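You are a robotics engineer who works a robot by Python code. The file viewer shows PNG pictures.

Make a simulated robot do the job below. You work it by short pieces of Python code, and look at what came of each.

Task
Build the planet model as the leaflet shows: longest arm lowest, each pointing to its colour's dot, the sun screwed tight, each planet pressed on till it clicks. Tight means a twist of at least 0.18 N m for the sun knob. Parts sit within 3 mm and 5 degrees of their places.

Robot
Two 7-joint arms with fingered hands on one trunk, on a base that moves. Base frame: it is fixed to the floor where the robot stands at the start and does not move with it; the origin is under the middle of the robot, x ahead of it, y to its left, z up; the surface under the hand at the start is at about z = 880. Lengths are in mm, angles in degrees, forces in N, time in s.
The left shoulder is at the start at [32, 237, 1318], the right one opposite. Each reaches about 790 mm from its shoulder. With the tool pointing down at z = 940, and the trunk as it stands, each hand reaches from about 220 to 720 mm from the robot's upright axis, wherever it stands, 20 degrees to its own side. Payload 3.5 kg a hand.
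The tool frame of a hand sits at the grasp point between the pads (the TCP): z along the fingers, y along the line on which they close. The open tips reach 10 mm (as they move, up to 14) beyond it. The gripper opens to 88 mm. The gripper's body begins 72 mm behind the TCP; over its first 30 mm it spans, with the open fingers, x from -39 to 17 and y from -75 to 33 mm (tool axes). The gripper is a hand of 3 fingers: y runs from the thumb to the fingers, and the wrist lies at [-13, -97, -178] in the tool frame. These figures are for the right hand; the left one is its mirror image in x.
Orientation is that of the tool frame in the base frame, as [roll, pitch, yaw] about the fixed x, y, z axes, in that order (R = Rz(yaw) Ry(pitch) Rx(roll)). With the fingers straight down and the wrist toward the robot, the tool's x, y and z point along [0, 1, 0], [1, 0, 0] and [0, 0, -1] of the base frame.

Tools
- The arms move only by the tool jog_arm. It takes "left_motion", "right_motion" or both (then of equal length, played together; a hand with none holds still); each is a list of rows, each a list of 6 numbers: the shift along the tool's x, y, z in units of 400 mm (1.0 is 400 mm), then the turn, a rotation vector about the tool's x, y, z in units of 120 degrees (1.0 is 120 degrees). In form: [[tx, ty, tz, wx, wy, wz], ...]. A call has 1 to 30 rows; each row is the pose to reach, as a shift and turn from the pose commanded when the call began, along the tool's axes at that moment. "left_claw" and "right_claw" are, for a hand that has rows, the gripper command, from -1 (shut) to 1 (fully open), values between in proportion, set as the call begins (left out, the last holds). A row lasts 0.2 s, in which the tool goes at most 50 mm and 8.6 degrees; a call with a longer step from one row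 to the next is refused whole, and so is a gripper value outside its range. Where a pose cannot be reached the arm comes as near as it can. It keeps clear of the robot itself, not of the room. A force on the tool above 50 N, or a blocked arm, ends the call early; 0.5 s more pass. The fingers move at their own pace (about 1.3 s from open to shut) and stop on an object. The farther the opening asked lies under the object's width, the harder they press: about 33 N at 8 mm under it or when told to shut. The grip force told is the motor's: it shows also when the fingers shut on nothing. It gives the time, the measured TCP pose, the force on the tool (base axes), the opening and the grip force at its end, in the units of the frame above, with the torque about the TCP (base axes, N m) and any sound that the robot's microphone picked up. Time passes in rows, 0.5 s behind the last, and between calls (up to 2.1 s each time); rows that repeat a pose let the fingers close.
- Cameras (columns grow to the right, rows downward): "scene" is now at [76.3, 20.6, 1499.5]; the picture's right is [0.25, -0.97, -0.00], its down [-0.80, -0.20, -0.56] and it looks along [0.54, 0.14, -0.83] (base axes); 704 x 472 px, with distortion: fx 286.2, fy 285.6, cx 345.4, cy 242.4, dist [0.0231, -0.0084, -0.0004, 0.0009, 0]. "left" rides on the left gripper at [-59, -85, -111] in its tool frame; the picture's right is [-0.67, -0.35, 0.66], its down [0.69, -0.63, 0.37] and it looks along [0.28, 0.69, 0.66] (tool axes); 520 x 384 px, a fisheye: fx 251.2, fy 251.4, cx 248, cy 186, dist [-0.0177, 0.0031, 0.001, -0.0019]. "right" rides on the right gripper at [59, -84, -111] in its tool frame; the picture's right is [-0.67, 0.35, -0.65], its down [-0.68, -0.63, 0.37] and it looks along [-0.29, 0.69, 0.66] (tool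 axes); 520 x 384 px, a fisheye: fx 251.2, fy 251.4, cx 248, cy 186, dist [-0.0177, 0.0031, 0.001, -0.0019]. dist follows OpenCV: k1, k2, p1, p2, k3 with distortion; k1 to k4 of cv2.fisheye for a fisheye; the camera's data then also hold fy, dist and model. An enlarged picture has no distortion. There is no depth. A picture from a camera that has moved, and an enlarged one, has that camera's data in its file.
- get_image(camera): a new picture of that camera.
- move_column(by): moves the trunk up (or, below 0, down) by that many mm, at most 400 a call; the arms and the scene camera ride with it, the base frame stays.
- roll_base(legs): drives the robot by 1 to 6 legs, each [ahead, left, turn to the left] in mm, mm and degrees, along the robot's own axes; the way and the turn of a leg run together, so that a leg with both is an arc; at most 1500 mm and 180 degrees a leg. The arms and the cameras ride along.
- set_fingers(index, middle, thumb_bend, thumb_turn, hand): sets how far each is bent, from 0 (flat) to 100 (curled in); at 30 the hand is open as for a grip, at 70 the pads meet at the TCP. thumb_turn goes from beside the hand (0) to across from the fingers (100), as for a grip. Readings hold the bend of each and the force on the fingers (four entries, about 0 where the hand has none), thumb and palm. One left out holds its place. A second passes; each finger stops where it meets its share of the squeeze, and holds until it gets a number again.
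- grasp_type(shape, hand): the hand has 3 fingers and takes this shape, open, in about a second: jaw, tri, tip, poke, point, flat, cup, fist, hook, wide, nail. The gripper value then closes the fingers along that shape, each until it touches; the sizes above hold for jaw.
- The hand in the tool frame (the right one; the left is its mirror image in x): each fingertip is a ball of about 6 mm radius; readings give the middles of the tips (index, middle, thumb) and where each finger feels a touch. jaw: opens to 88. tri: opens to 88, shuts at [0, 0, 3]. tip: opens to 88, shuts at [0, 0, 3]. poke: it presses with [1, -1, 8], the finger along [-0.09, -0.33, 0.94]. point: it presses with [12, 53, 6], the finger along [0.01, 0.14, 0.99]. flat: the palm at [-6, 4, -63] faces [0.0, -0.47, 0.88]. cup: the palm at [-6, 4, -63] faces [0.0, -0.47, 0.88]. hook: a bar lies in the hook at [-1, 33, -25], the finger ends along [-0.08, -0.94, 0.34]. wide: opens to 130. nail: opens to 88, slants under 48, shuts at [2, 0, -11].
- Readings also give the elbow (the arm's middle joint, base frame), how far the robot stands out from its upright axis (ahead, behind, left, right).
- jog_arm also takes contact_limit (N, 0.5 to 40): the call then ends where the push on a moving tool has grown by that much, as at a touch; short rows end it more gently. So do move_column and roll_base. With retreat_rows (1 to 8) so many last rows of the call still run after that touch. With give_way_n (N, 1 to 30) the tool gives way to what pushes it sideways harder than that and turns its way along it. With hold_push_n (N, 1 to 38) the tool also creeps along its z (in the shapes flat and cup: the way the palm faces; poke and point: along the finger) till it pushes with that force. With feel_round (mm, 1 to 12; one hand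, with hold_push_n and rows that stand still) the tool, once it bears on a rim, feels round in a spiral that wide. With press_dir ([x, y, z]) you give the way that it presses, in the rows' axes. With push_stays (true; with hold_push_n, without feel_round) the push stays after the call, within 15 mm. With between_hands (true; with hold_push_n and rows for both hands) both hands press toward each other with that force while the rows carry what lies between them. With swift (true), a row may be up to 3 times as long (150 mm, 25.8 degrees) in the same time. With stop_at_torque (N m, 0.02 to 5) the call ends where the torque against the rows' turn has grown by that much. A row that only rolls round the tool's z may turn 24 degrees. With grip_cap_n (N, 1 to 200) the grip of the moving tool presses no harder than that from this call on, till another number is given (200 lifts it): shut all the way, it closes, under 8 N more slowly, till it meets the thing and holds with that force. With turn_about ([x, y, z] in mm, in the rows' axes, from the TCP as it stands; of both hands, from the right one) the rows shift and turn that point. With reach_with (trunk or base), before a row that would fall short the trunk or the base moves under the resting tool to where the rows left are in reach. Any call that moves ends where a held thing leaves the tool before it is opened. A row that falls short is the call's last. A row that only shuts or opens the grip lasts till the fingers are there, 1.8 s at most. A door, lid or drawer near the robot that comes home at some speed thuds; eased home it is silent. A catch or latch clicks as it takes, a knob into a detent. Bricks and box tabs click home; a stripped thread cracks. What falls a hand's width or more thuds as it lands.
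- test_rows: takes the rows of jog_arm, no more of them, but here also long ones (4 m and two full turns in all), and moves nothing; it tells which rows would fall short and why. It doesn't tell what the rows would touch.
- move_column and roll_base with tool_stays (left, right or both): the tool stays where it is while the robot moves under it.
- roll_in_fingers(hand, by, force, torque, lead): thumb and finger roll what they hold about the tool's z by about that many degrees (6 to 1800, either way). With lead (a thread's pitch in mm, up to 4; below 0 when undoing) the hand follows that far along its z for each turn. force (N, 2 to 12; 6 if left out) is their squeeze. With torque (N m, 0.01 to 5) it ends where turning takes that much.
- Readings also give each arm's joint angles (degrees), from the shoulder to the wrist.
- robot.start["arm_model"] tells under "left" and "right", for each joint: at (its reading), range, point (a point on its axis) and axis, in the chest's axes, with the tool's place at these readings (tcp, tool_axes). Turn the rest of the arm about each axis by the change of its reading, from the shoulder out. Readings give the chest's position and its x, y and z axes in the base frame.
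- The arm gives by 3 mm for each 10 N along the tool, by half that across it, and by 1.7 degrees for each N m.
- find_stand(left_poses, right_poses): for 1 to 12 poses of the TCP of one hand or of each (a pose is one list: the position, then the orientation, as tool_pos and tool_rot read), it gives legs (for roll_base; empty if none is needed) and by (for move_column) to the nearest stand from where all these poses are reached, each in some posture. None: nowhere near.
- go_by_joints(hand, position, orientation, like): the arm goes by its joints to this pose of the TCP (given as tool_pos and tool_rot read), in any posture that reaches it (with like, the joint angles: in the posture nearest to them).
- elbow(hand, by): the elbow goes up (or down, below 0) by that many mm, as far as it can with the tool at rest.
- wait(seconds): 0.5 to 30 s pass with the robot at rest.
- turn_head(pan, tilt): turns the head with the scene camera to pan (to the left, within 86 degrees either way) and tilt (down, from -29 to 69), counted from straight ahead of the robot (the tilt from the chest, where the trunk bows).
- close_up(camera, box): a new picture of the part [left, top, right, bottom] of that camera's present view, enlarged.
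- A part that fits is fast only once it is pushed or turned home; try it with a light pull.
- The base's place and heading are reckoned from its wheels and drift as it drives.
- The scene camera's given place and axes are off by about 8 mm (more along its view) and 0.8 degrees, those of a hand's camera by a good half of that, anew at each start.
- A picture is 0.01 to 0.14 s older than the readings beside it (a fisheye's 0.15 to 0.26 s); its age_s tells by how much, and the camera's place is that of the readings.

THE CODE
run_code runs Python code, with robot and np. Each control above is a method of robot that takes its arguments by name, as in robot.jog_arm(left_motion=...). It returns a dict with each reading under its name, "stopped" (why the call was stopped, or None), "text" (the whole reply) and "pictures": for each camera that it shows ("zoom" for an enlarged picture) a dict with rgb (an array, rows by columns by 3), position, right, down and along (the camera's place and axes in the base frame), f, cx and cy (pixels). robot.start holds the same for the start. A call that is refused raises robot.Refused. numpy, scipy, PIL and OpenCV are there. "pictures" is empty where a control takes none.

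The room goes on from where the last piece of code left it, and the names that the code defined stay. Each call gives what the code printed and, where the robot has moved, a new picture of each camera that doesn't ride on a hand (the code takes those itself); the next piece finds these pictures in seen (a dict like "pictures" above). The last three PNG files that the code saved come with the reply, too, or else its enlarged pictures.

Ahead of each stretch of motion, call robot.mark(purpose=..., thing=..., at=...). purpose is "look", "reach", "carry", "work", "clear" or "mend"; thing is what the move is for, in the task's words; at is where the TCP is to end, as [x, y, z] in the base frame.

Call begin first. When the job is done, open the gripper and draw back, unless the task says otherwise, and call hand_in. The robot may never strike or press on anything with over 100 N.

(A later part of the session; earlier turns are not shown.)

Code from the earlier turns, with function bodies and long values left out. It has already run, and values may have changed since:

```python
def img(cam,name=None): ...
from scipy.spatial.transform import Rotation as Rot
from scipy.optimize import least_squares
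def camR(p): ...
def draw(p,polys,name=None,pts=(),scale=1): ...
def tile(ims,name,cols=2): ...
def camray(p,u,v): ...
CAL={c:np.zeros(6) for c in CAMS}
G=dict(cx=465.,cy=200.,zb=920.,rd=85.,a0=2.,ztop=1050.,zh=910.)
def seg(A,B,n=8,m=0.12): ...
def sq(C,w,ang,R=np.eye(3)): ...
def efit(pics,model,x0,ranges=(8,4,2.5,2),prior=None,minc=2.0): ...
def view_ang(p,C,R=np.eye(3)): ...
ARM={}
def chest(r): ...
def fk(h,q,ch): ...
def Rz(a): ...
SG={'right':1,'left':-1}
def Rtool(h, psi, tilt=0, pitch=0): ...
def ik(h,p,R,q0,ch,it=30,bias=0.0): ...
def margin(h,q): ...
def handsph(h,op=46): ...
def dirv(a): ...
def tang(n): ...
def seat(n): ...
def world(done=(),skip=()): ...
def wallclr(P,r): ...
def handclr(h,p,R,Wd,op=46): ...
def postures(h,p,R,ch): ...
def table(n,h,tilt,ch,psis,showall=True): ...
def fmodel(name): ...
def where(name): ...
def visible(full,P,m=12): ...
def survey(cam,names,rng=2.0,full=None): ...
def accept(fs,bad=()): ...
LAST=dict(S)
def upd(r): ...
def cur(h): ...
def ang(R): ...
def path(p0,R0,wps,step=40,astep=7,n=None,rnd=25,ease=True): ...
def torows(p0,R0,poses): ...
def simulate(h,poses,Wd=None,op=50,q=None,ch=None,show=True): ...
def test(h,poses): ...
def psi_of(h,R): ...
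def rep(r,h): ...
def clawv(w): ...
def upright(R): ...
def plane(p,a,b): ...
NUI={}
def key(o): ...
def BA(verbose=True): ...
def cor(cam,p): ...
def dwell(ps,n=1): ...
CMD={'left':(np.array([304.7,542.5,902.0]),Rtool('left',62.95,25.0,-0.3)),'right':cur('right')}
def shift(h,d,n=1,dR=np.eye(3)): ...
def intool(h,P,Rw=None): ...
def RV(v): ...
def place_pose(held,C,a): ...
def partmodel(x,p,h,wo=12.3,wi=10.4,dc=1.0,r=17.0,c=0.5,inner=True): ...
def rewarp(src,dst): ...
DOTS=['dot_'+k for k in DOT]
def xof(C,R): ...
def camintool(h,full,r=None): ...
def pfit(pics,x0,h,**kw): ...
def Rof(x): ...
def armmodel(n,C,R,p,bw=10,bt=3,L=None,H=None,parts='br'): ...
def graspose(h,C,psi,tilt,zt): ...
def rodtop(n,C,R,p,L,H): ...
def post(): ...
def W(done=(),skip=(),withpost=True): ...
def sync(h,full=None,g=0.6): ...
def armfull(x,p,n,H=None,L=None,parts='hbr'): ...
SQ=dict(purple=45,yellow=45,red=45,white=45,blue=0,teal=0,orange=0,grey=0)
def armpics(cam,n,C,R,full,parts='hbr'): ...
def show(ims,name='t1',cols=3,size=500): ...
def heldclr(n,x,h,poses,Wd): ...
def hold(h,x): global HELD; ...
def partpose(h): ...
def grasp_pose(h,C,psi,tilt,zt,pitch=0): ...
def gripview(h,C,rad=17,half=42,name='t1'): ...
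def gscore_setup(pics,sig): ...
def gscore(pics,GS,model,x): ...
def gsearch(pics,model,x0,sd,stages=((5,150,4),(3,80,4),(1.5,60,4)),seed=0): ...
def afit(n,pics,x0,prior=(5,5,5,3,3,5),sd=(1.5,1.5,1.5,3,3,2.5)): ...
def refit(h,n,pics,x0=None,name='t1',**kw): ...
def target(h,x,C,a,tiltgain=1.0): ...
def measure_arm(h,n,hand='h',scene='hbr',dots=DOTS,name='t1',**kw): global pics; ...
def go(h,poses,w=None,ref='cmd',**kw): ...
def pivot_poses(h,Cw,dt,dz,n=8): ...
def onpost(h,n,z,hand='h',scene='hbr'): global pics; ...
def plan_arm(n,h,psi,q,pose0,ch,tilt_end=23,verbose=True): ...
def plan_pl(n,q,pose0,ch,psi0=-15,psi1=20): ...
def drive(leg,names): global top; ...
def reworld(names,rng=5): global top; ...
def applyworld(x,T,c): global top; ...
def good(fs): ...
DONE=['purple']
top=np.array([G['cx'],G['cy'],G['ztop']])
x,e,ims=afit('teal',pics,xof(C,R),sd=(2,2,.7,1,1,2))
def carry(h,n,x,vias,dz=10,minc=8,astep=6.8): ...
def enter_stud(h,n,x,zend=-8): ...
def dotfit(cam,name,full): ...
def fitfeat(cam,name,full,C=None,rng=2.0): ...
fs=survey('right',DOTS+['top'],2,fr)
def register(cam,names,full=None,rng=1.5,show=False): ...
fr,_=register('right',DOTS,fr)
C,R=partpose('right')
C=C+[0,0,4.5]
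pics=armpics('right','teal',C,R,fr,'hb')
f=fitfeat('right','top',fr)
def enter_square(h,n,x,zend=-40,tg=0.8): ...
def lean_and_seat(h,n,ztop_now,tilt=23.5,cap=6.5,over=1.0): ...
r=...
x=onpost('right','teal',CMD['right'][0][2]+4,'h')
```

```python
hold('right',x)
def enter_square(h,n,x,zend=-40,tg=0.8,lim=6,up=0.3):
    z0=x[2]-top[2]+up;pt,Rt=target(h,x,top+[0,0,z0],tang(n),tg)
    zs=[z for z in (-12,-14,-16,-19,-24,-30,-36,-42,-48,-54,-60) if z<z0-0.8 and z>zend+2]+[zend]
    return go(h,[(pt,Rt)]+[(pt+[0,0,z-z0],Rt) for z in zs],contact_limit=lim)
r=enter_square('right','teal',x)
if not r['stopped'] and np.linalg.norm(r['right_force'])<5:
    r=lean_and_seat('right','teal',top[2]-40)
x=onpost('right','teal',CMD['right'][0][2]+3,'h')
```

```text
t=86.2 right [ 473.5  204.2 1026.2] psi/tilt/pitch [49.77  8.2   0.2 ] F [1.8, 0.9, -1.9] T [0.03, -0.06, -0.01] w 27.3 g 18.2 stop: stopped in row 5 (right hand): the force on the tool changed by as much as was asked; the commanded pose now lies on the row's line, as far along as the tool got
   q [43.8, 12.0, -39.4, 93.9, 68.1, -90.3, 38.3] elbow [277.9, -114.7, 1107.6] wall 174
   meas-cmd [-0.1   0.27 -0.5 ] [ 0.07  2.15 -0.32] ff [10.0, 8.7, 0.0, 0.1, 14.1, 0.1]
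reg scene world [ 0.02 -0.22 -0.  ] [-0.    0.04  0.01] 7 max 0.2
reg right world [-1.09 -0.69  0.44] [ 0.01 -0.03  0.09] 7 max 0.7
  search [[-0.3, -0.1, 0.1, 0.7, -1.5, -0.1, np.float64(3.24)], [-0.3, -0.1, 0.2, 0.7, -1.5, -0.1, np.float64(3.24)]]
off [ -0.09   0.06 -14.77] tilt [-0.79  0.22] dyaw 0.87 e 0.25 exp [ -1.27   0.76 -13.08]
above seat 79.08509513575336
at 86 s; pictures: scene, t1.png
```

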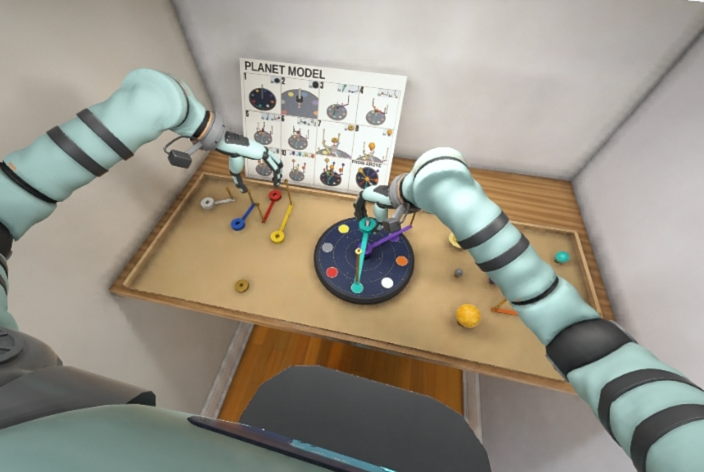

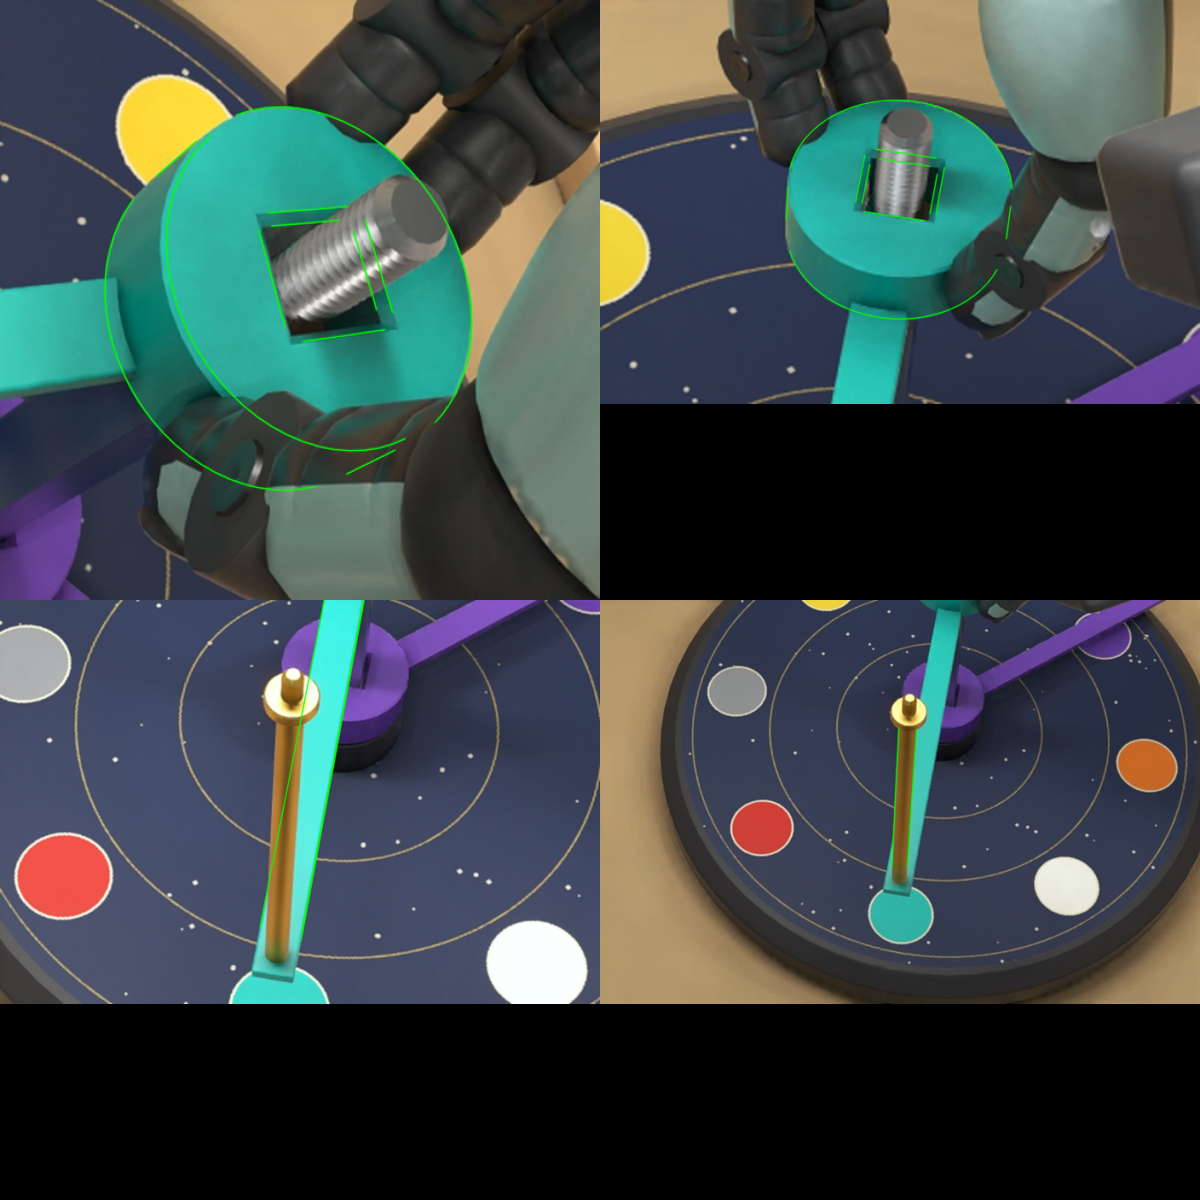

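```python
pm,Rm=cur('right');CMD['right']=(np.array([473.7,204.0,1026.4]),Rm);hold('right',x)
r=enter_square('right','teal',x,tg=0.7,lim=11,up=-0.5)
if not r['stopped'] and np.linalg.norm(r['right_force'])<6:
    r=lean_and_seat('right','teal',top[2]-40)
x=onpost('right','teal',CMD['right'][0][2]+3,'h')
```

```text
t=87.9 right [ 472.9  203.2 1000.9] psi/tilt/pitch [48.85  8.6   0.99] F [2.7, 0.3, 0.5] T [-0.01, -0.08, 0.04] w 27.0 g 18.3 stop: None
   q [42.0, 12.8, -41.7, 92.3, 64.9, -84.1, 36.1] elbow [270.3, -120.4, 1098.8] wall 169
   meas-cmd [-0.89 -0.78 -0.26] [ 0.31 -0.06 -0.05] ff [10.4, 8.2, 0.1, 0.0, 15.1, 0.1]
sim right 13 rows err 0.3 margin 33 elbowwall 166 clr 16 q [ 38.  10. -37.  77.  76. -73.  19.] elbow [ 256. -115. 1085.]
t=91.6 right [474.9 203.3 947.2] psi/tilt/pitch [48.94 23.8   0.82] F [2.8, 1.5, 3.6] T [0.02, -0.02, 0.0] w 29.0 g 6.6 stop: None
   q [39.4, 12.7, -40.6, 78.2, 77.7, -70.5, 20.5] elbow [261.4, -128.2, 1091.8] wall 162
   meas-cmd [ 0.42 -0.07  0.98] [0.3  0.14 0.23] ff [4.1, 4.7, 0.0, 0.0, 4.1, 0.0]
reg scene world [-0.02 -0.24  0.02] [-0.    0.04 -0.  ] 7 max 1.0
reg right world [-2.55  0.41  3.66] [-0.1  -0.06  0.1 ] 4 max 0.8
  search [[0.2, 0.3, -0.7, -0.1, 0.6, 0.0, np.float64(2.65)], [0.5, 0.6, -1.1, -0.2, 0.8, 0.3, np.float64(2.61)]]
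off [ -0.46  -0.26 -89.48] tilt [ 0.53 -2.64] dyaw -0.11 e 0.30 exp [  1.18  -1.02 -95.06]
above seat 4.37636611107223
at 92 s; pictures: scene, t1.png
```

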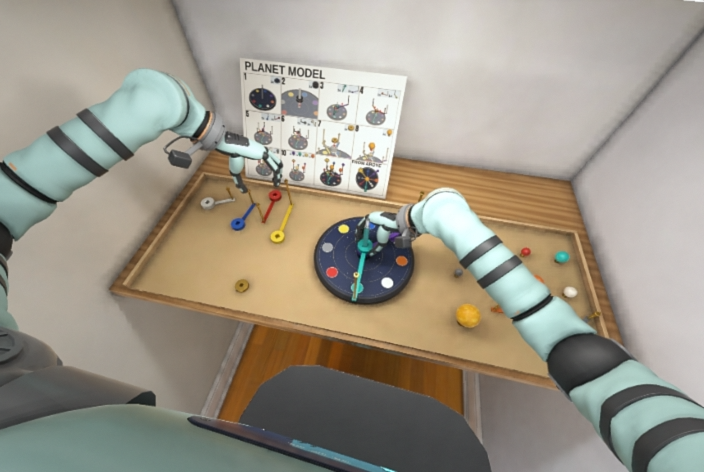

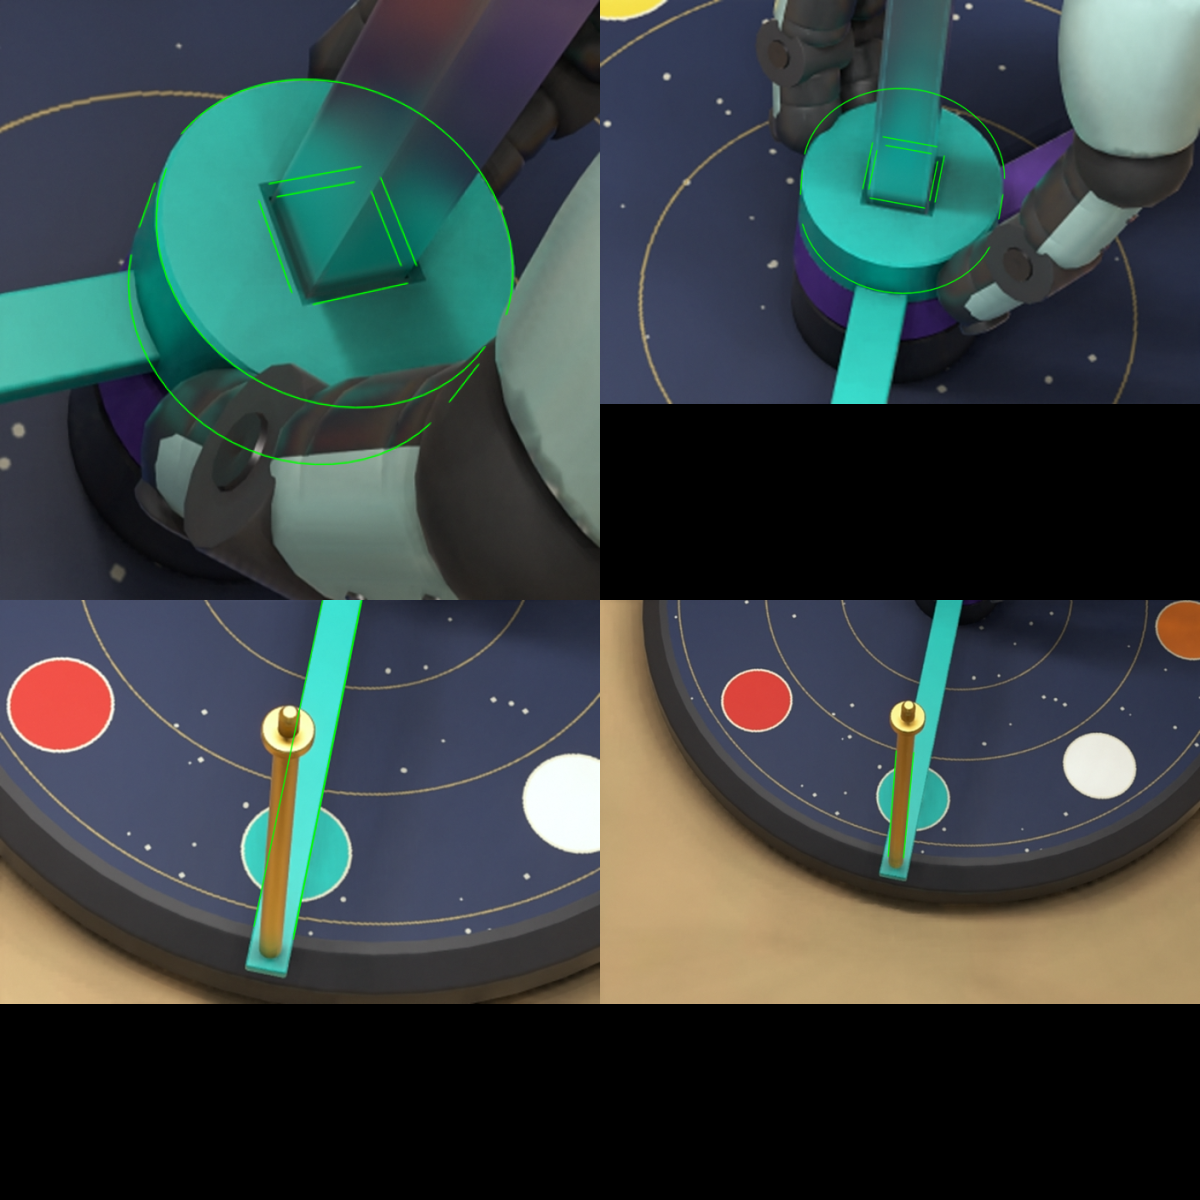

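```python
DONE=['purple','teal']
def clr_detail(h,p,R,Wd,op=46):
    s=handsph(h,op);C=p+s[:,:3]@R.T;d=np.linalg.norm(C[:,None]-Wd[None,:,:3],axis=2)-s[:,3:]-Wd[None,:,3]
    i,j=np.unravel_index(d.argmin(),d.shape);return round(d.min(),1),s[i].round(),Wd[j].round(),'body',round(d[:8].min(),1)
p0,R0=CMD['right'];pw=np.array([455,-130,1060.])
ps=path(p0,R0,[(p0-R0[:,2]*135,R0),(np.array([510,90,1095.]),Rtool('right',30,12)),(pw,Rtool('right',-40,5))],rnd=35)
q,o=simulate('right',ps,W(DONE),op=48);print(o[:,3].round());t=test('right',ps);assert o[:,3].min()>3 and 'every row' in t['text']
robot.mark(purpose='clear',thing='teal arm',at=[float(v) for v in pw])
r=go('right',[CMD['right']]*2+ps,w=46)
sync('right')
pg,Rg=grasp_pose('left',ARM['yellow']['C'],-55,5,899.3,-1.5)
for psi in (-50,-55,-65,-75): print(psi,clr_detail('left',*grasp_pose('left',ARM['yellow']['C'],psi,5,899.3),W(DONE,['yellow'])))
x=onpost('right','teal',952,'')
```

```text
sim right 22 rows err 0.2 margin 17 elbowwall -27 clr 16 q [  31.   53.  -34.  127.   76. -134.  141.] elbow [ 205. -319. 1166.]
[ 16.  17.  20.  27.  36.  51.  51.  42.  44.  54.  65.  82. 101. 123. 114. 102.  92.  85.  79.  76.  74.  74.]
test: every row is in reach
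right fingertips at the last pose, as now bent (base frame): [[473.0, -140.0, 1057.0], [464.0, -150.0, 1056.0], [438.0, -117.0, 1056.0]]
t=98.1 right [ 467.7  -81.9 1066.5] psi/tilt/pitch [-27.43   6.3   -0.6 ] F [1.9, 0.4, -1.1] T [-0.06, 0.11, 0.01] w 45.7 g 0.0 stop: stopped in row 22 (right hand): the arm was blocked (forearm on something outside); the commanded pose is now the measured one
   q [32.7, 52.2, -34.1, 127.6, 72.5, -124.0, 127.0] elbow [215.2, -315.6, 1164.0] wall -24
   meas-cmd [0. 0. 0.] [0. 0. 0.] ff [0.1, 0.0, 0.1, 0.1, 0.0, 0.0]
sync right cam [-0.38  0.79  0.14] tool [0. 0. 0.] rot [-0.02  0.02  0.05]
-50 (np.float64(25.5), array([ 10., -10., -85.,  27.]), array([521., 483., 960.,   5.]), 'body', np.float64(25.5))
-55 (np.float64(25.1), array([ 10., -10., -85.,  27.]), array([521., 483., 960.,   5.]), 'body', np.float64(25.1))
-65 (np.float64(18.8), array([ 11., -45., -90.,  30.]), array([521., 483., 960.,   5.]), 'body', np.float64(18.8))
-75 (np.float64(12.2), array([ 11., -45., -90.,  30.]), array([521., 483., 960.,   5.]), 'body', np.float64(12.2))
reg scene world [ 0.37  0.13 -0.25] [ 0.01 -0.02 -0.01] 8 max 0.8
  search [[1.9, 0.3, -3.1, 0.2, -1.4, 0.1, np.float64(2.64)], [2.2, 0.3, -3.7, 0.2, -1.4, 0.1, np.float64(2.64)]]
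off [ -1.7   -0.35 -91.06] tilt [ 0.47 -1.99] dyaw -0.02 e 0.23 exp [  -6.08 -286.67   25.37]
above seat 2.7956123724661666
at 98 s; hardest press of base, trunk or arm so far: 53 N; pictures: scene, t1.png
```

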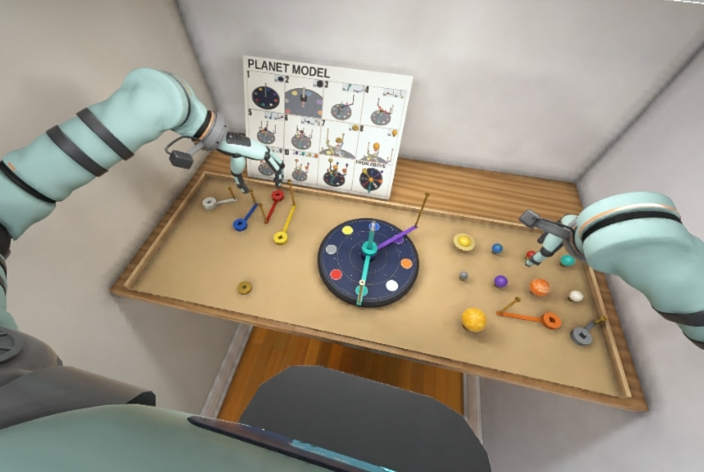

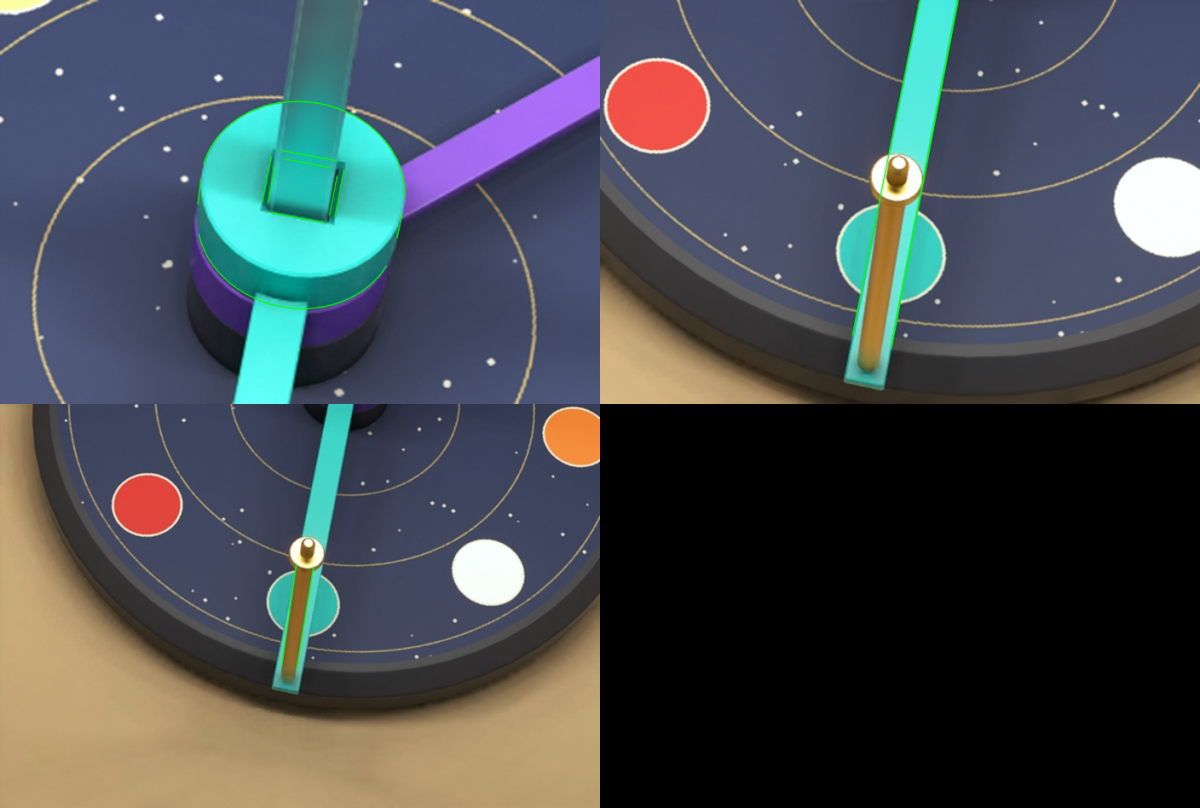

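```python
print(r['stands out'],r['robot x, y, heading'],r['chest position'],r['chest axes'])
def swivel(h,q,ch,dz):
    """predict the posture after elbow(by=dz)"""
    p,R,P,A=fk(h,q,ch);z0=P[3][2];q=np.array(q,float)
    for k in range(200):
        p1,R1,P,A=fk(h,q,ch);J=np.concatenate([np.cross(A,p1-P).T/300,A.T]);n=np.linalg.svd(J)[2][-1]
        ez=(np.cross(A[:3],P[3]-P[:3])[:,2]@n[:3]);n=n*np.sign(ez)*np.sign(dz)
        if abs(P[3][2]-z0)>=abs(dz) or abs(ez)<2: break
        q2,e=ik(h,p,R,q+n*1.5,ch)
        if margin(h,q2)<3: break
        q=q2
    P=fk(h,q,ch)[2];print('swivel',dz,'q',q.round(),'elbow',P[3].round(),'wall %.0f margin %.0f'%(wallclr(P[3],70)[0],margin(h,q)));return q
for dz in (-40,-70,-100): swivel('right',np.array(LAST['right_joint angles']),chest(LAST),dz)
robot.mark(purpose='mend',thing='right elbow off the wall',at=[float(v) for v in cur('right')[0]])
r=upd(robot.elbow(hand='right',by=-75));rep(r,'right');print(r['stands out'],r['robot x, y, heading'],r['chest position'],r['chest axes'])
_go=go
def go(h,poses,w=None,minwall=15,**kw):
    q,o=simulate(h,poses,show=False);w0=wallclr(np.array(LAST[h+'_elbow']),70)[0]
    if o[:,2].min()<min(minwall,w0-3) or o[:,0].max()>1.5 or o[:,3].min()<5:
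        raise RuntimeError('not run: wall %s err %.1f hand %.0f'%(o[:,2].round(),o[:,0].max(),o[:,3].min()))
    return _go(h,poses,w,**kw)
for h in CMD: print(h,cur(h)[0]-CMD[h][0])
```

```text
[500.0, 255.0, 586.0, 513.0] [30.1, 135.5, 0.1] [15.5, 151.9, 1308.0] [[0.9998, -0.0007, -0.022], [0.0005, 0.9999, -0.0112], [0.022, 0.0112, 0.9997]]
swivel -40 q [  27.   43.  -26.  127.   71. -132.  122.] elbow [ 207. -276. 1124.] wall 16 margin 17
swivel -70 q [  24.   35.  -19.  127.   68. -137.  117.] elbow [ 198. -246. 1093.] wall 46 margin 17
swivel -100 q [  21.   26.  -13.  127.   63. -141.  109.] elbow [ 189. -208. 1066.] wall 85 margin 17
t=99.2 right [ 467.4  -82.7 1065.5] psi/tilt/pitch [-26.22   6.7   -0.7 ] F [0.5, 0.5, 0.0] T [0.0, -0.01, 0.0] w 45.7 g 0.1 stop: None
   q [24.7, 33.4, -19.8, 125.8, 67.1, -137.1, 115.3] elbow [197.4, -247.6, 1087.5] wall 45
[497.0, 255.0, 573.0, 458.0] [29.9, 135.3, 0.1] [9.3, 139.6, 1309.2] [[0.9999, -0.0003, -0.0167], [0.0003, 1.0, -0.0015], [0.0167, 0.0015, 0.9999]]
left [-0.14  1.38  0.25]
right [-0.17 -1.06 -1.05]
at 99 s; hardest press of base, trunk or arm so far: 53 N; pictures: scene
```

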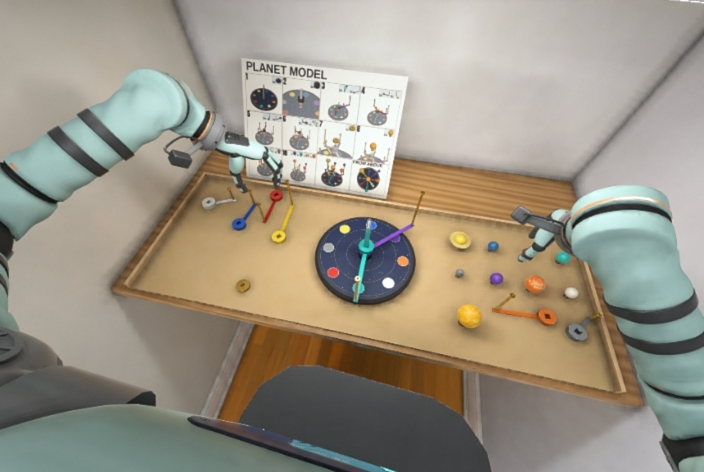

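```python
CMD['right']=cur('right');sync('right',g=0.8)
fsn,f1=register('scene',['dot_blue','dot_yellow','dot_grey','dot_red','dot_white','dot_orange','hub_yellow','hub_orange','pl_sun','washer'])
def hover(h,n,psi,vias=(),w=47,dz=22,tilt=5,z=899.4,land=(),shift=0):
    global pg,Rg
    C=where('hub_'+n) if n in ARM else where(n)
    pg,Rg=grasp_pose(h,C,psi,tilt,z,-1.5);pg=pg-dirv(psi)*shift
    ps=path(*CMD[h],list(vias)+[(pg+[0,0,dz+35],Rg),(pg+[0,0,dz],Rg)],rnd=35)
    q,o=simulate(h,ps,W(DONE,[n]),op=w);own=simulate(h,ps,W(DONE),op=w,show=False)[1][:,3];print(o[:,3].round(),own.round(),o[:,2].round())
    t=test(h,ps+[(pg,Rg)]);assert 'every row' in t['text'] and o[:,3].min()>6 and own[:-2].min()>3 and len(ps)<30
    robot.mark(purpose='reach',thing=n+(' arm' if n in ARM else ''),at=[float(v) for v in pg.round()])
    r=go(h,dwell(ps),w=w);assert not r['stopped']
    nm='hub_'+n if n in ARM else n
    full,fs=register(h,list(land)+[nm]);sync(h,full,0.6)
    f=fitfeat(h,nm,full);print('part offset',f['C']-C,f['e'],f['sup'],f['x'][2]);show([f['im'],full['rgb']],'t2',2,400)
    return np.linalg.norm(f['C']-C)<2 and f['sup']>0.45
def descend(h,C,rad=17):
    r=go(h,dwell(path(*CMD[h],[(pg,Rg)],step=8)),contact_limit=3.5);print(r[h+'_fingertips'])
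    gripview(h,C,rad);return r
ok=hover('left','yellow',-55,land=['dot_yellow','dot_grey','dot_red','dot_blue','dot_white'])
if ok: r=descend('left',ARM['yellow']['C'])
```

```text
sync right cam [-0.78  0.12  0.96] tool [0. 0. 0.] rot [0.03 0.01 0.02]
reg scene world [-0.01  0.23  0.03] [ 0.01 -0.01 -0.01] 10 max 0.7
sim left 5 rows err 0.0 margin 45 elbowwall 41 clr 37 q [ 21.  51. -26.  86. 103. -69. -25.] elbow [ 167.  595. 1132.]
[95. 71. 57. 50. 37.] [95. 71. 57. 34. 16.] [41. 48. 58. 69. 76.]
test: every row is in reach
left fingertips at the last pose, as now bent (base frame): [[492.0, 395.0, 898.0], [504.0, 403.0, 898.0], [460.0, 450.0, 897.0]]
t=101.4 left [479.7 426.7 921.7] psi/tilt/pitch [-54.99   4.8    1.3 ] F [-0.2, -0.8, -0.5] T [0.02, 0.01, 0.01] w 47.1 g 0.1 stop: None
   q [21.0, 51.5, -26.7, 86.6, 102.8, -68.4, -24.6] elbow [164.7, 598.6, 1134.2] wall 73
   meas-cmd [1.62 1.13 0.3 ] [ 0.28 -0.05 -0.12] ff [0.1, 0.0, 0.0, 0.0, 0.0, 0.0]
reg left world [-0.91  0.43  0.11] [ 0.01  0.03 -0.02] 5 max 0.8
sync left cam [ 1.13  1.02 -0.75] tool [1.62 1.13 0.3 ] rot [ 0.31  0.01 -0.12]
part offset [ 0.13 -0.1   0.11] 0.02147075814646874 0.8639286368020049 17.0194008356153
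t=102.8 left [479.5 425.2 901. ] psi/tilt/pitch [-55.05   5.1    1.69] F [0.6, -0.3, -0.2] T [0.02, -0.01, 0.0] w 47.1 g 0.1 stop: None
   q [20.3, 49.1, -27.0, 83.5, 102.2, -66.9, -28.1] elbow [167.0, 587.7, 1128.2] wall 84
   meas-cmd [ 1.42 -0.37  1.6 ] [-0.22 -0.03 -0.18] ff [0.0, 0.0, 0.1, 0.0, 0.1, 0.0]
[[-5.3, 28.7, 4.1], [8.7, 29.8, 2.8], [-0.2, -30.3, 3.3]]
tips [[490.03 398.78 896.53]
 [502.16 405.97 896.63]
 [460.3  449.99 895.34]]
at 103 s; hardest press of base, trunk or arm so far: 53 N; pictures: scene, t2.png, t1.png
```

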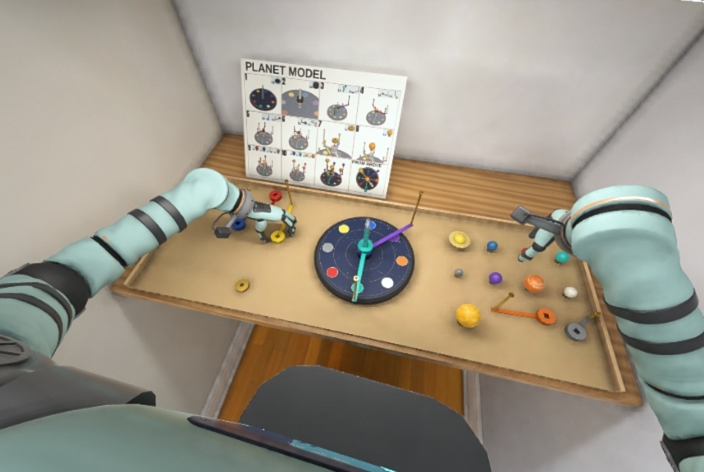

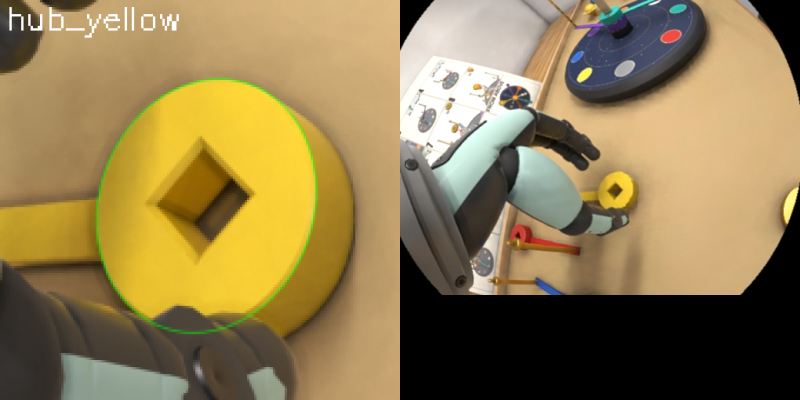

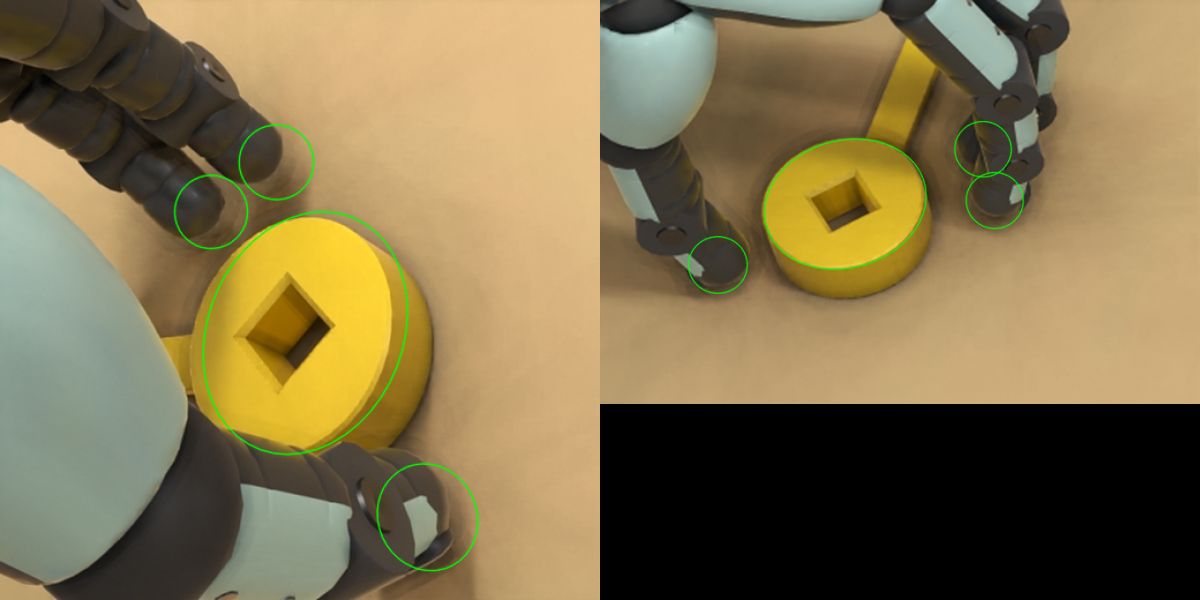

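```python
def close_on(h,n,dz=-0.6,land=(),hand='h',scene='hbr',cap=18):
    global pics
    r=go(h,dwell(shift(h,[0,0,dz]),6),w=0,grip_cap_n=cap);print(r[h+'_fingertips'])
    full,_=register(h,list(land));fsn,_=register('scene',DOTS);sync(h,full,0.6)
    C=ARM[n]['C']+[0,0,1];R=Rz(ARM[n]['ang'])
    pics=armpics(h,n,C,R,full,hand)+armpics('scene',n,C,R,fsn,scene)
    x,e,ims=afit(n,pics,xof(C,R),sd=(1.5,1.5,.7,1,1,2));print(x,e,C);show(ims,'t2',2,400)
    pc,Rc=CMD[h];T=pc+np.array(r[h+'_fingertips'])@Rc.T;print('tips below hub top',x[2]-T[:,2])
    f=r[h+'_finger forces'];return x,(f[4]>5 and f[0]+f[1]>5 and (x[2]-T[:,2]).min()>2.5)
x,ok=close_on('left','yellow',land=['dot_yellow','dot_grey','dot_red','dot_blue']);assert ok
x[3:5]=0;p0=CMD['left'][0]
ps,ok=carry('left','yellow',x,[(p0+[0,0,100],0),([477,290,1082],0.7)]);assert ok
robot.mark(purpose='carry',thing='yellow arm',at=[float(G['cx']),float(G['cy']),958.])
r=go('left',dwell(ps))
if not r['stopped']: x=measure_arm('left','yellow')
```

```text
t=104.9 left [479.5 425.2 901. ] psi/tilt/pitch [-55.05   5.1    1.69] F [0.2, 0.1, 0.0] T [-0.01, 0.0, -0.01] w 25.0 g 17.9 stop: None
   q [20.3, 49.1, -27.0, 83.5, 102.2, -66.9, -28.1] elbow [167.0, 587.7, 1128.2] wall 84
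   meas-cmd [ 1.42 -0.37  2.2 ] [-0.22 -0.03 -0.18] ff [11.0, 6.2, 0.0, 0.0, 16.6, 0.0]
[[-4.4, 17.2, 3.3], [9.6, 18.9, 2.8], [0.3, -20.2, 2.2]]
reg left world [-1.84 -0.23 -0.73] [0.05 0.01 0.07] 4 max 0.7
reg scene world [-0.02 -0.22  0.04] [-0.    0.04  0.01] 8 max 0.3
sync left cam [ 0.73 -1.16  1.62] tool [ 1.42 -0.37  2.2 ] rot [-0.2  -0.01 -0.2 ]
  search [[0.0, -0.0, 0.0, 0.0, -0.1, 0.1, np.float64(2.77)], [-0.1, 0.1, 0.2, -0.1, -0.1, -0.1, np.float64(2.78)]]
[481.1  427.4  901.38  -0.15   0.54   3.45] 0.26308802982033397 [478.66 427.44 901.87]
tips below hub top [3.87 4.56 4.23]
sim left 14 rows err 0.2 margin 23 elbowwall 51 clr 16 q [  47.   37.  -49.  118.   64. -103.   94.] elbow [ 285.  509. 1161.]
held [ 34.  34.  37.  43.  43.  59.  86. 113. 108.  83.  57.  29.  11.  10.] hand [ 25.  28.  34.  48.  57.  71.  99. 122.  99.  77.  55.  31.  18.  16.] step 6.7 deg 34 mm end [ 474.35  201.22 1064.17] [-11.09   5.07   1.6 ]
test: every row is in reach
left fingertips at the last pose, as now bent (base frame): [[490.0, 193.0, 1061.0], [495.0, 206.0, 1060.0], [454.0, 204.0, 1061.0]]
t=108.9 left [ 476.1  200.1 1064.5] psi/tilt/pitch [-10.66   5.     1.59] F [0.4, -0.2, -1.9] T [-0.01, -0.02, -0.01] w 24.5 g 17.6 stop: None
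   q [46.3, 35.9, -47.3, 118.4, 64.0, -105.6, 94.4] elbow [284.7, 505.2, 1154.7] wall 171
   meas-cmd [ 1.75 -1.12  0.33] [ 0.06 -0.01  0.44] ff [11.0, 6.4, 0.1, 0.0, 16.3, 0.1]
  drop dot_redreg left world [-0.2  -0.99 -2.42] [-0.03  0.04 -0.03] 6 max 0.6
reg scene world [-0.04 -0.26  0.03] [-0.01  0.04  0.  ] 8 max 0.9
sync left cam [ 1.36 -1.    0.05] tool [ 1.75 -1.12  0.33] rot [-0.04  0.08  0.41]
  search [[0.5, 0.1, -0.7, -1.0, 0.8, -0.1, np.float64(1.61)], [-2.1, -0.7, 3.4, 5.6, 6.5, 15.9, np.float64(1.55)]]
off [ 2.09  0.03 18.94] tilt [-6.23 -6.71] dyaw -19.32 e 0.47 exp [ 0.45 -0.32 22.05]
at 109 s; hardest press of base, trunk or arm so far: 53 N; pictures: scene, t2.png, t1.png
```

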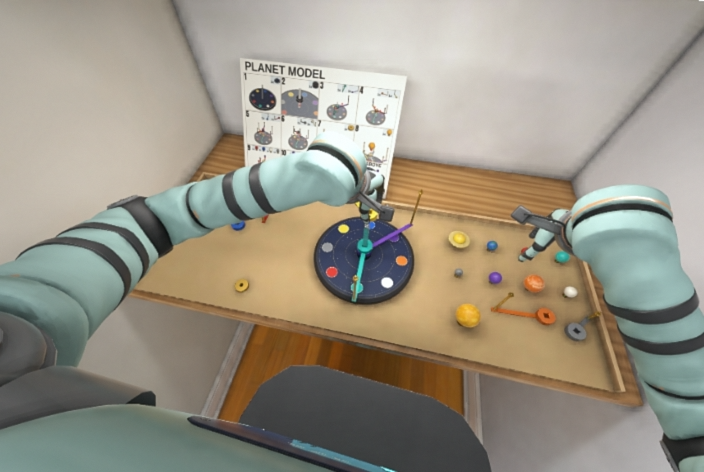

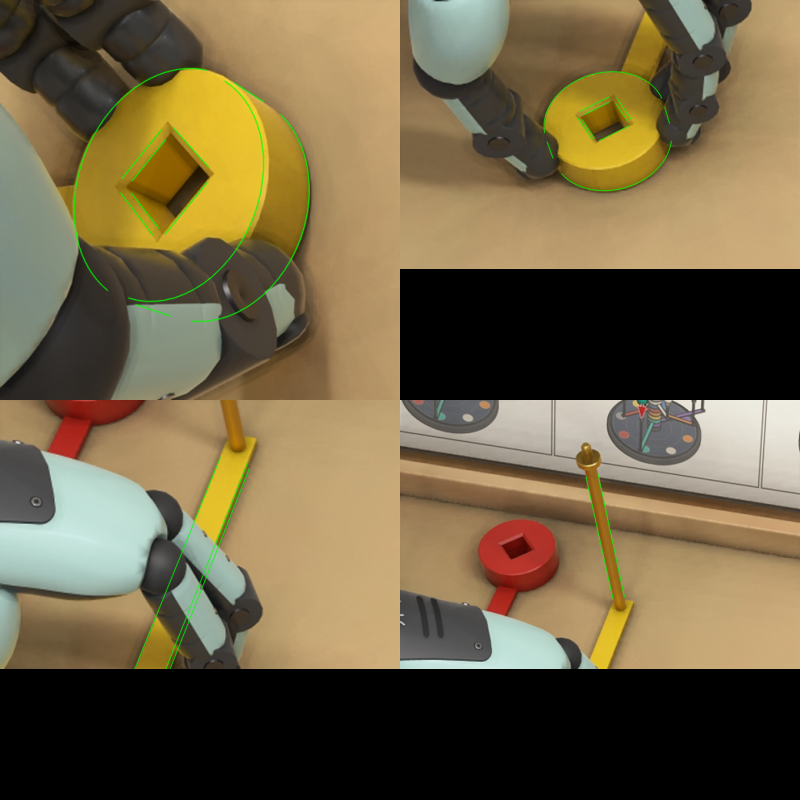

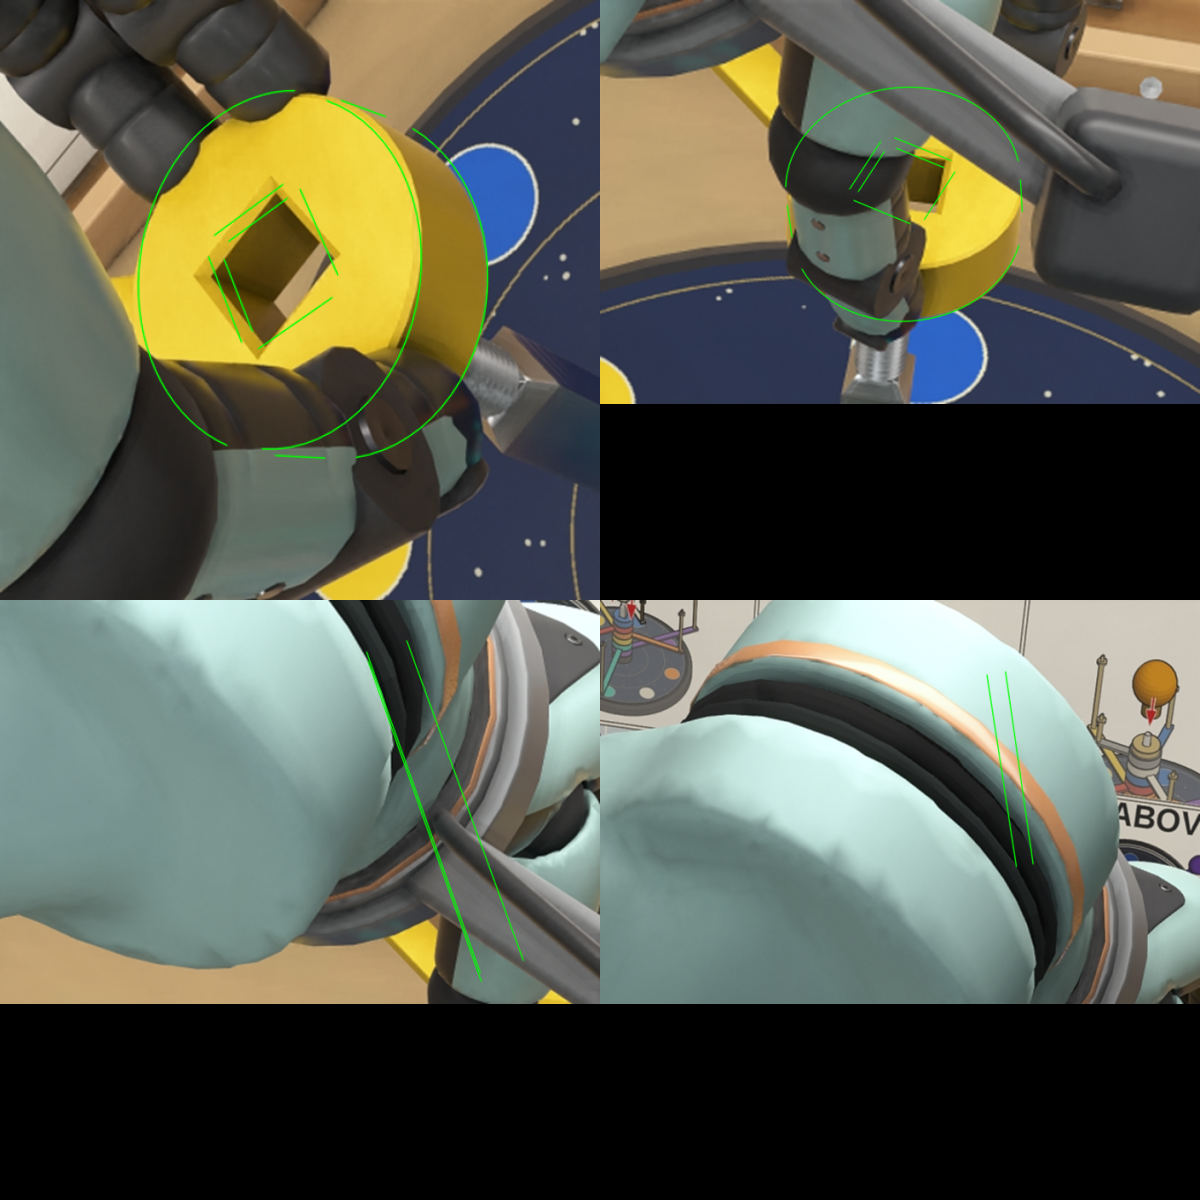

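```python
_pm=partmodel
def partmodel(x,p,h,wo=12.3,wi=10.4,dc=1.0,r=17.0,c=0.5,inner=True):
    L=_pm(x,p,h,wo,wi,dc,r,c,inner)
    return L
def holebottom(x,p,h,wi=10.4,dc=1.0,wo=12.3):
    """visible stretches of the bore's lower edge, seen through the top opening"""
    R=Rof(x);C=np.array(x[:3]);o=R.T@(p['position']-C);out=[]
    for s in sq([0,0,-(h-dc)],wi,0):
        A,B=s[0]-(s[-1]-s[0])*0.15,s[-1]+(s[-1]-s[0])*0.15;P=A+np.linspace(0,1,40)[:,None]*(B-A)
        Q=P+(o-P)*((-dc-P[:,2:])/(o[2]-P[:,2:]));ok=(np.abs(Q[:,:2])<wi/2-0.3).all(1)
        if ok.sum()>6: out.append((P[ok][0],P[ok][-1]))
    return out
def hubfit(pics,x0,n,h=11.8,bottom=True,sd=(1,1,1,2.5,2.5,2),prior=(5,5,5,3,3,5)):
    off=SQ.get(n,0);f=lambda x:[*x[:5],x[5]+off]
    m0=lambda x,p:partmodel(f(x),p,h)
    x,s=max([gsearch(pics,m0,x0,sd,seed=k) for k in range(2)],key=lambda a:a[1])
    x,e=efit(pics,m0,x,ranges=(5,4,3,2),prior=prior)
    hb={id(p):(holebottom(f(x),p,h) if bottom else []) for p in pics}
    m=lambda x,p:m0(x,p)+[np.array(x[:3])+seg(a,b,12,0.1)@Rof(f(x)).T for a,b in hb[id(p)]]
    x2,e=efit(pics,m,x,ranges=(8,5,3,2),prior=prior);print('  without bore',x-x2)
    return x2,e,[draw(p,m(x2,p)) for p in pics]
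def report(n,x,e=0):
    print('off',x[:3]-top,'tilt',x[3:5],'dyaw %.2f'%((x[5]-tang(n)+180)%360-180),'e %.2f'%e,'bottom off',(x[:3]-top-Rof(x)[:,2]*11.8)[:2])
x0=np.array([*(top+[1.5,-0.5,20.5]),-2,0,tang('yellow')])
for pp in (pics[:1],pics[:2]):
    x,e,ims=hubfit(pp,x0,'yellow');report('yellow',x,e)
show(ims,'t1',2,700)
```

```text
Traceback (most recent call last):
  File "code84", line 26, in <module>
    x,e,ims=hubfit(pp,x0,'yellow');report('yellow',x,e)
            ~~~~~~^^^^^^^^^^^^^^^^
  File "code84", line 17, in hubfit
    x,e=efit(pics,m0,x,ranges=(5,4,3,2),prior=prior)
        ~~~~^^^^^^^^^^^^^^^^^^^^^^^^^^^^^^^^^^^^^^^^
  File "code11", line 42, in efit
    r=least_squares(res,x,loss='cauchy',f_scale=max(0.5,rg/5));x=r.x
  File "code11", line 39, in res
    o=[((np.concatenate([proj(p,l) for l in model(y,p)])-t)*nr).sum(1)*w for p,(t,nr,w) in zip(pics,T)]
         ~~~~~~~~~~~~~~~~~~~~~~~~~~~~~~~~~~~~~~~~~~~~~~~^~
ValueError: operands could not be broadcast together with shapes (158,2) (166,2)
at 109 s; hardest press of base, trunk or arm so far: 53 N; pictures: none, as the robot has not moved
```

```python
def partmodel(x,p,h,wo=12.3,wi=10.4,dc=1.0,r=17.0,c=0.5,inner=True):
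    L=_pm(x,p,h,wo,wi,dc,r,c,False)
    R=Rof(x);C=np.array(x[:3]);a=view_ang(p,C,R)
    if 'sel' not in p or abs((p['sel'][0]-x[5]+180)%360-180)>25: p['sel']=(x[5],[np.cos(np.radians(90*(k+1)-a))<0.3 for k in range(4)])
    return L+[s for s,v in zip(sq(C-dc*R[:,2],wi,0,R),p['sel'][1]) if v]
for pp in (pics[:1],pics[:2]):
    x,e,ims=hubfit(pp,x0,'yellow');report('yellow',x,e)
show(ims,'t1',2,700)
```

```text
without bore [ 0.01 -0.   -0.    0.25 -0.06  0.21]
off [ 0.29 -0.45 22.1 ] tilt [-2.25  1.43] dyaw 0.76 e 0.22 bottom off [-0.   -0.91]
  without bore [-0.   -0.02  0.03  0.34  0.09  0.36]
off [ 0.15 -0.51 22.26] tilt [-2.1   1.49] dyaw 0.50 e 0.27 bottom off [-0.15 -0.94]
at 109 s; hardest press of base, trunk or arm so far: 53 N; pictures: t1.png
```

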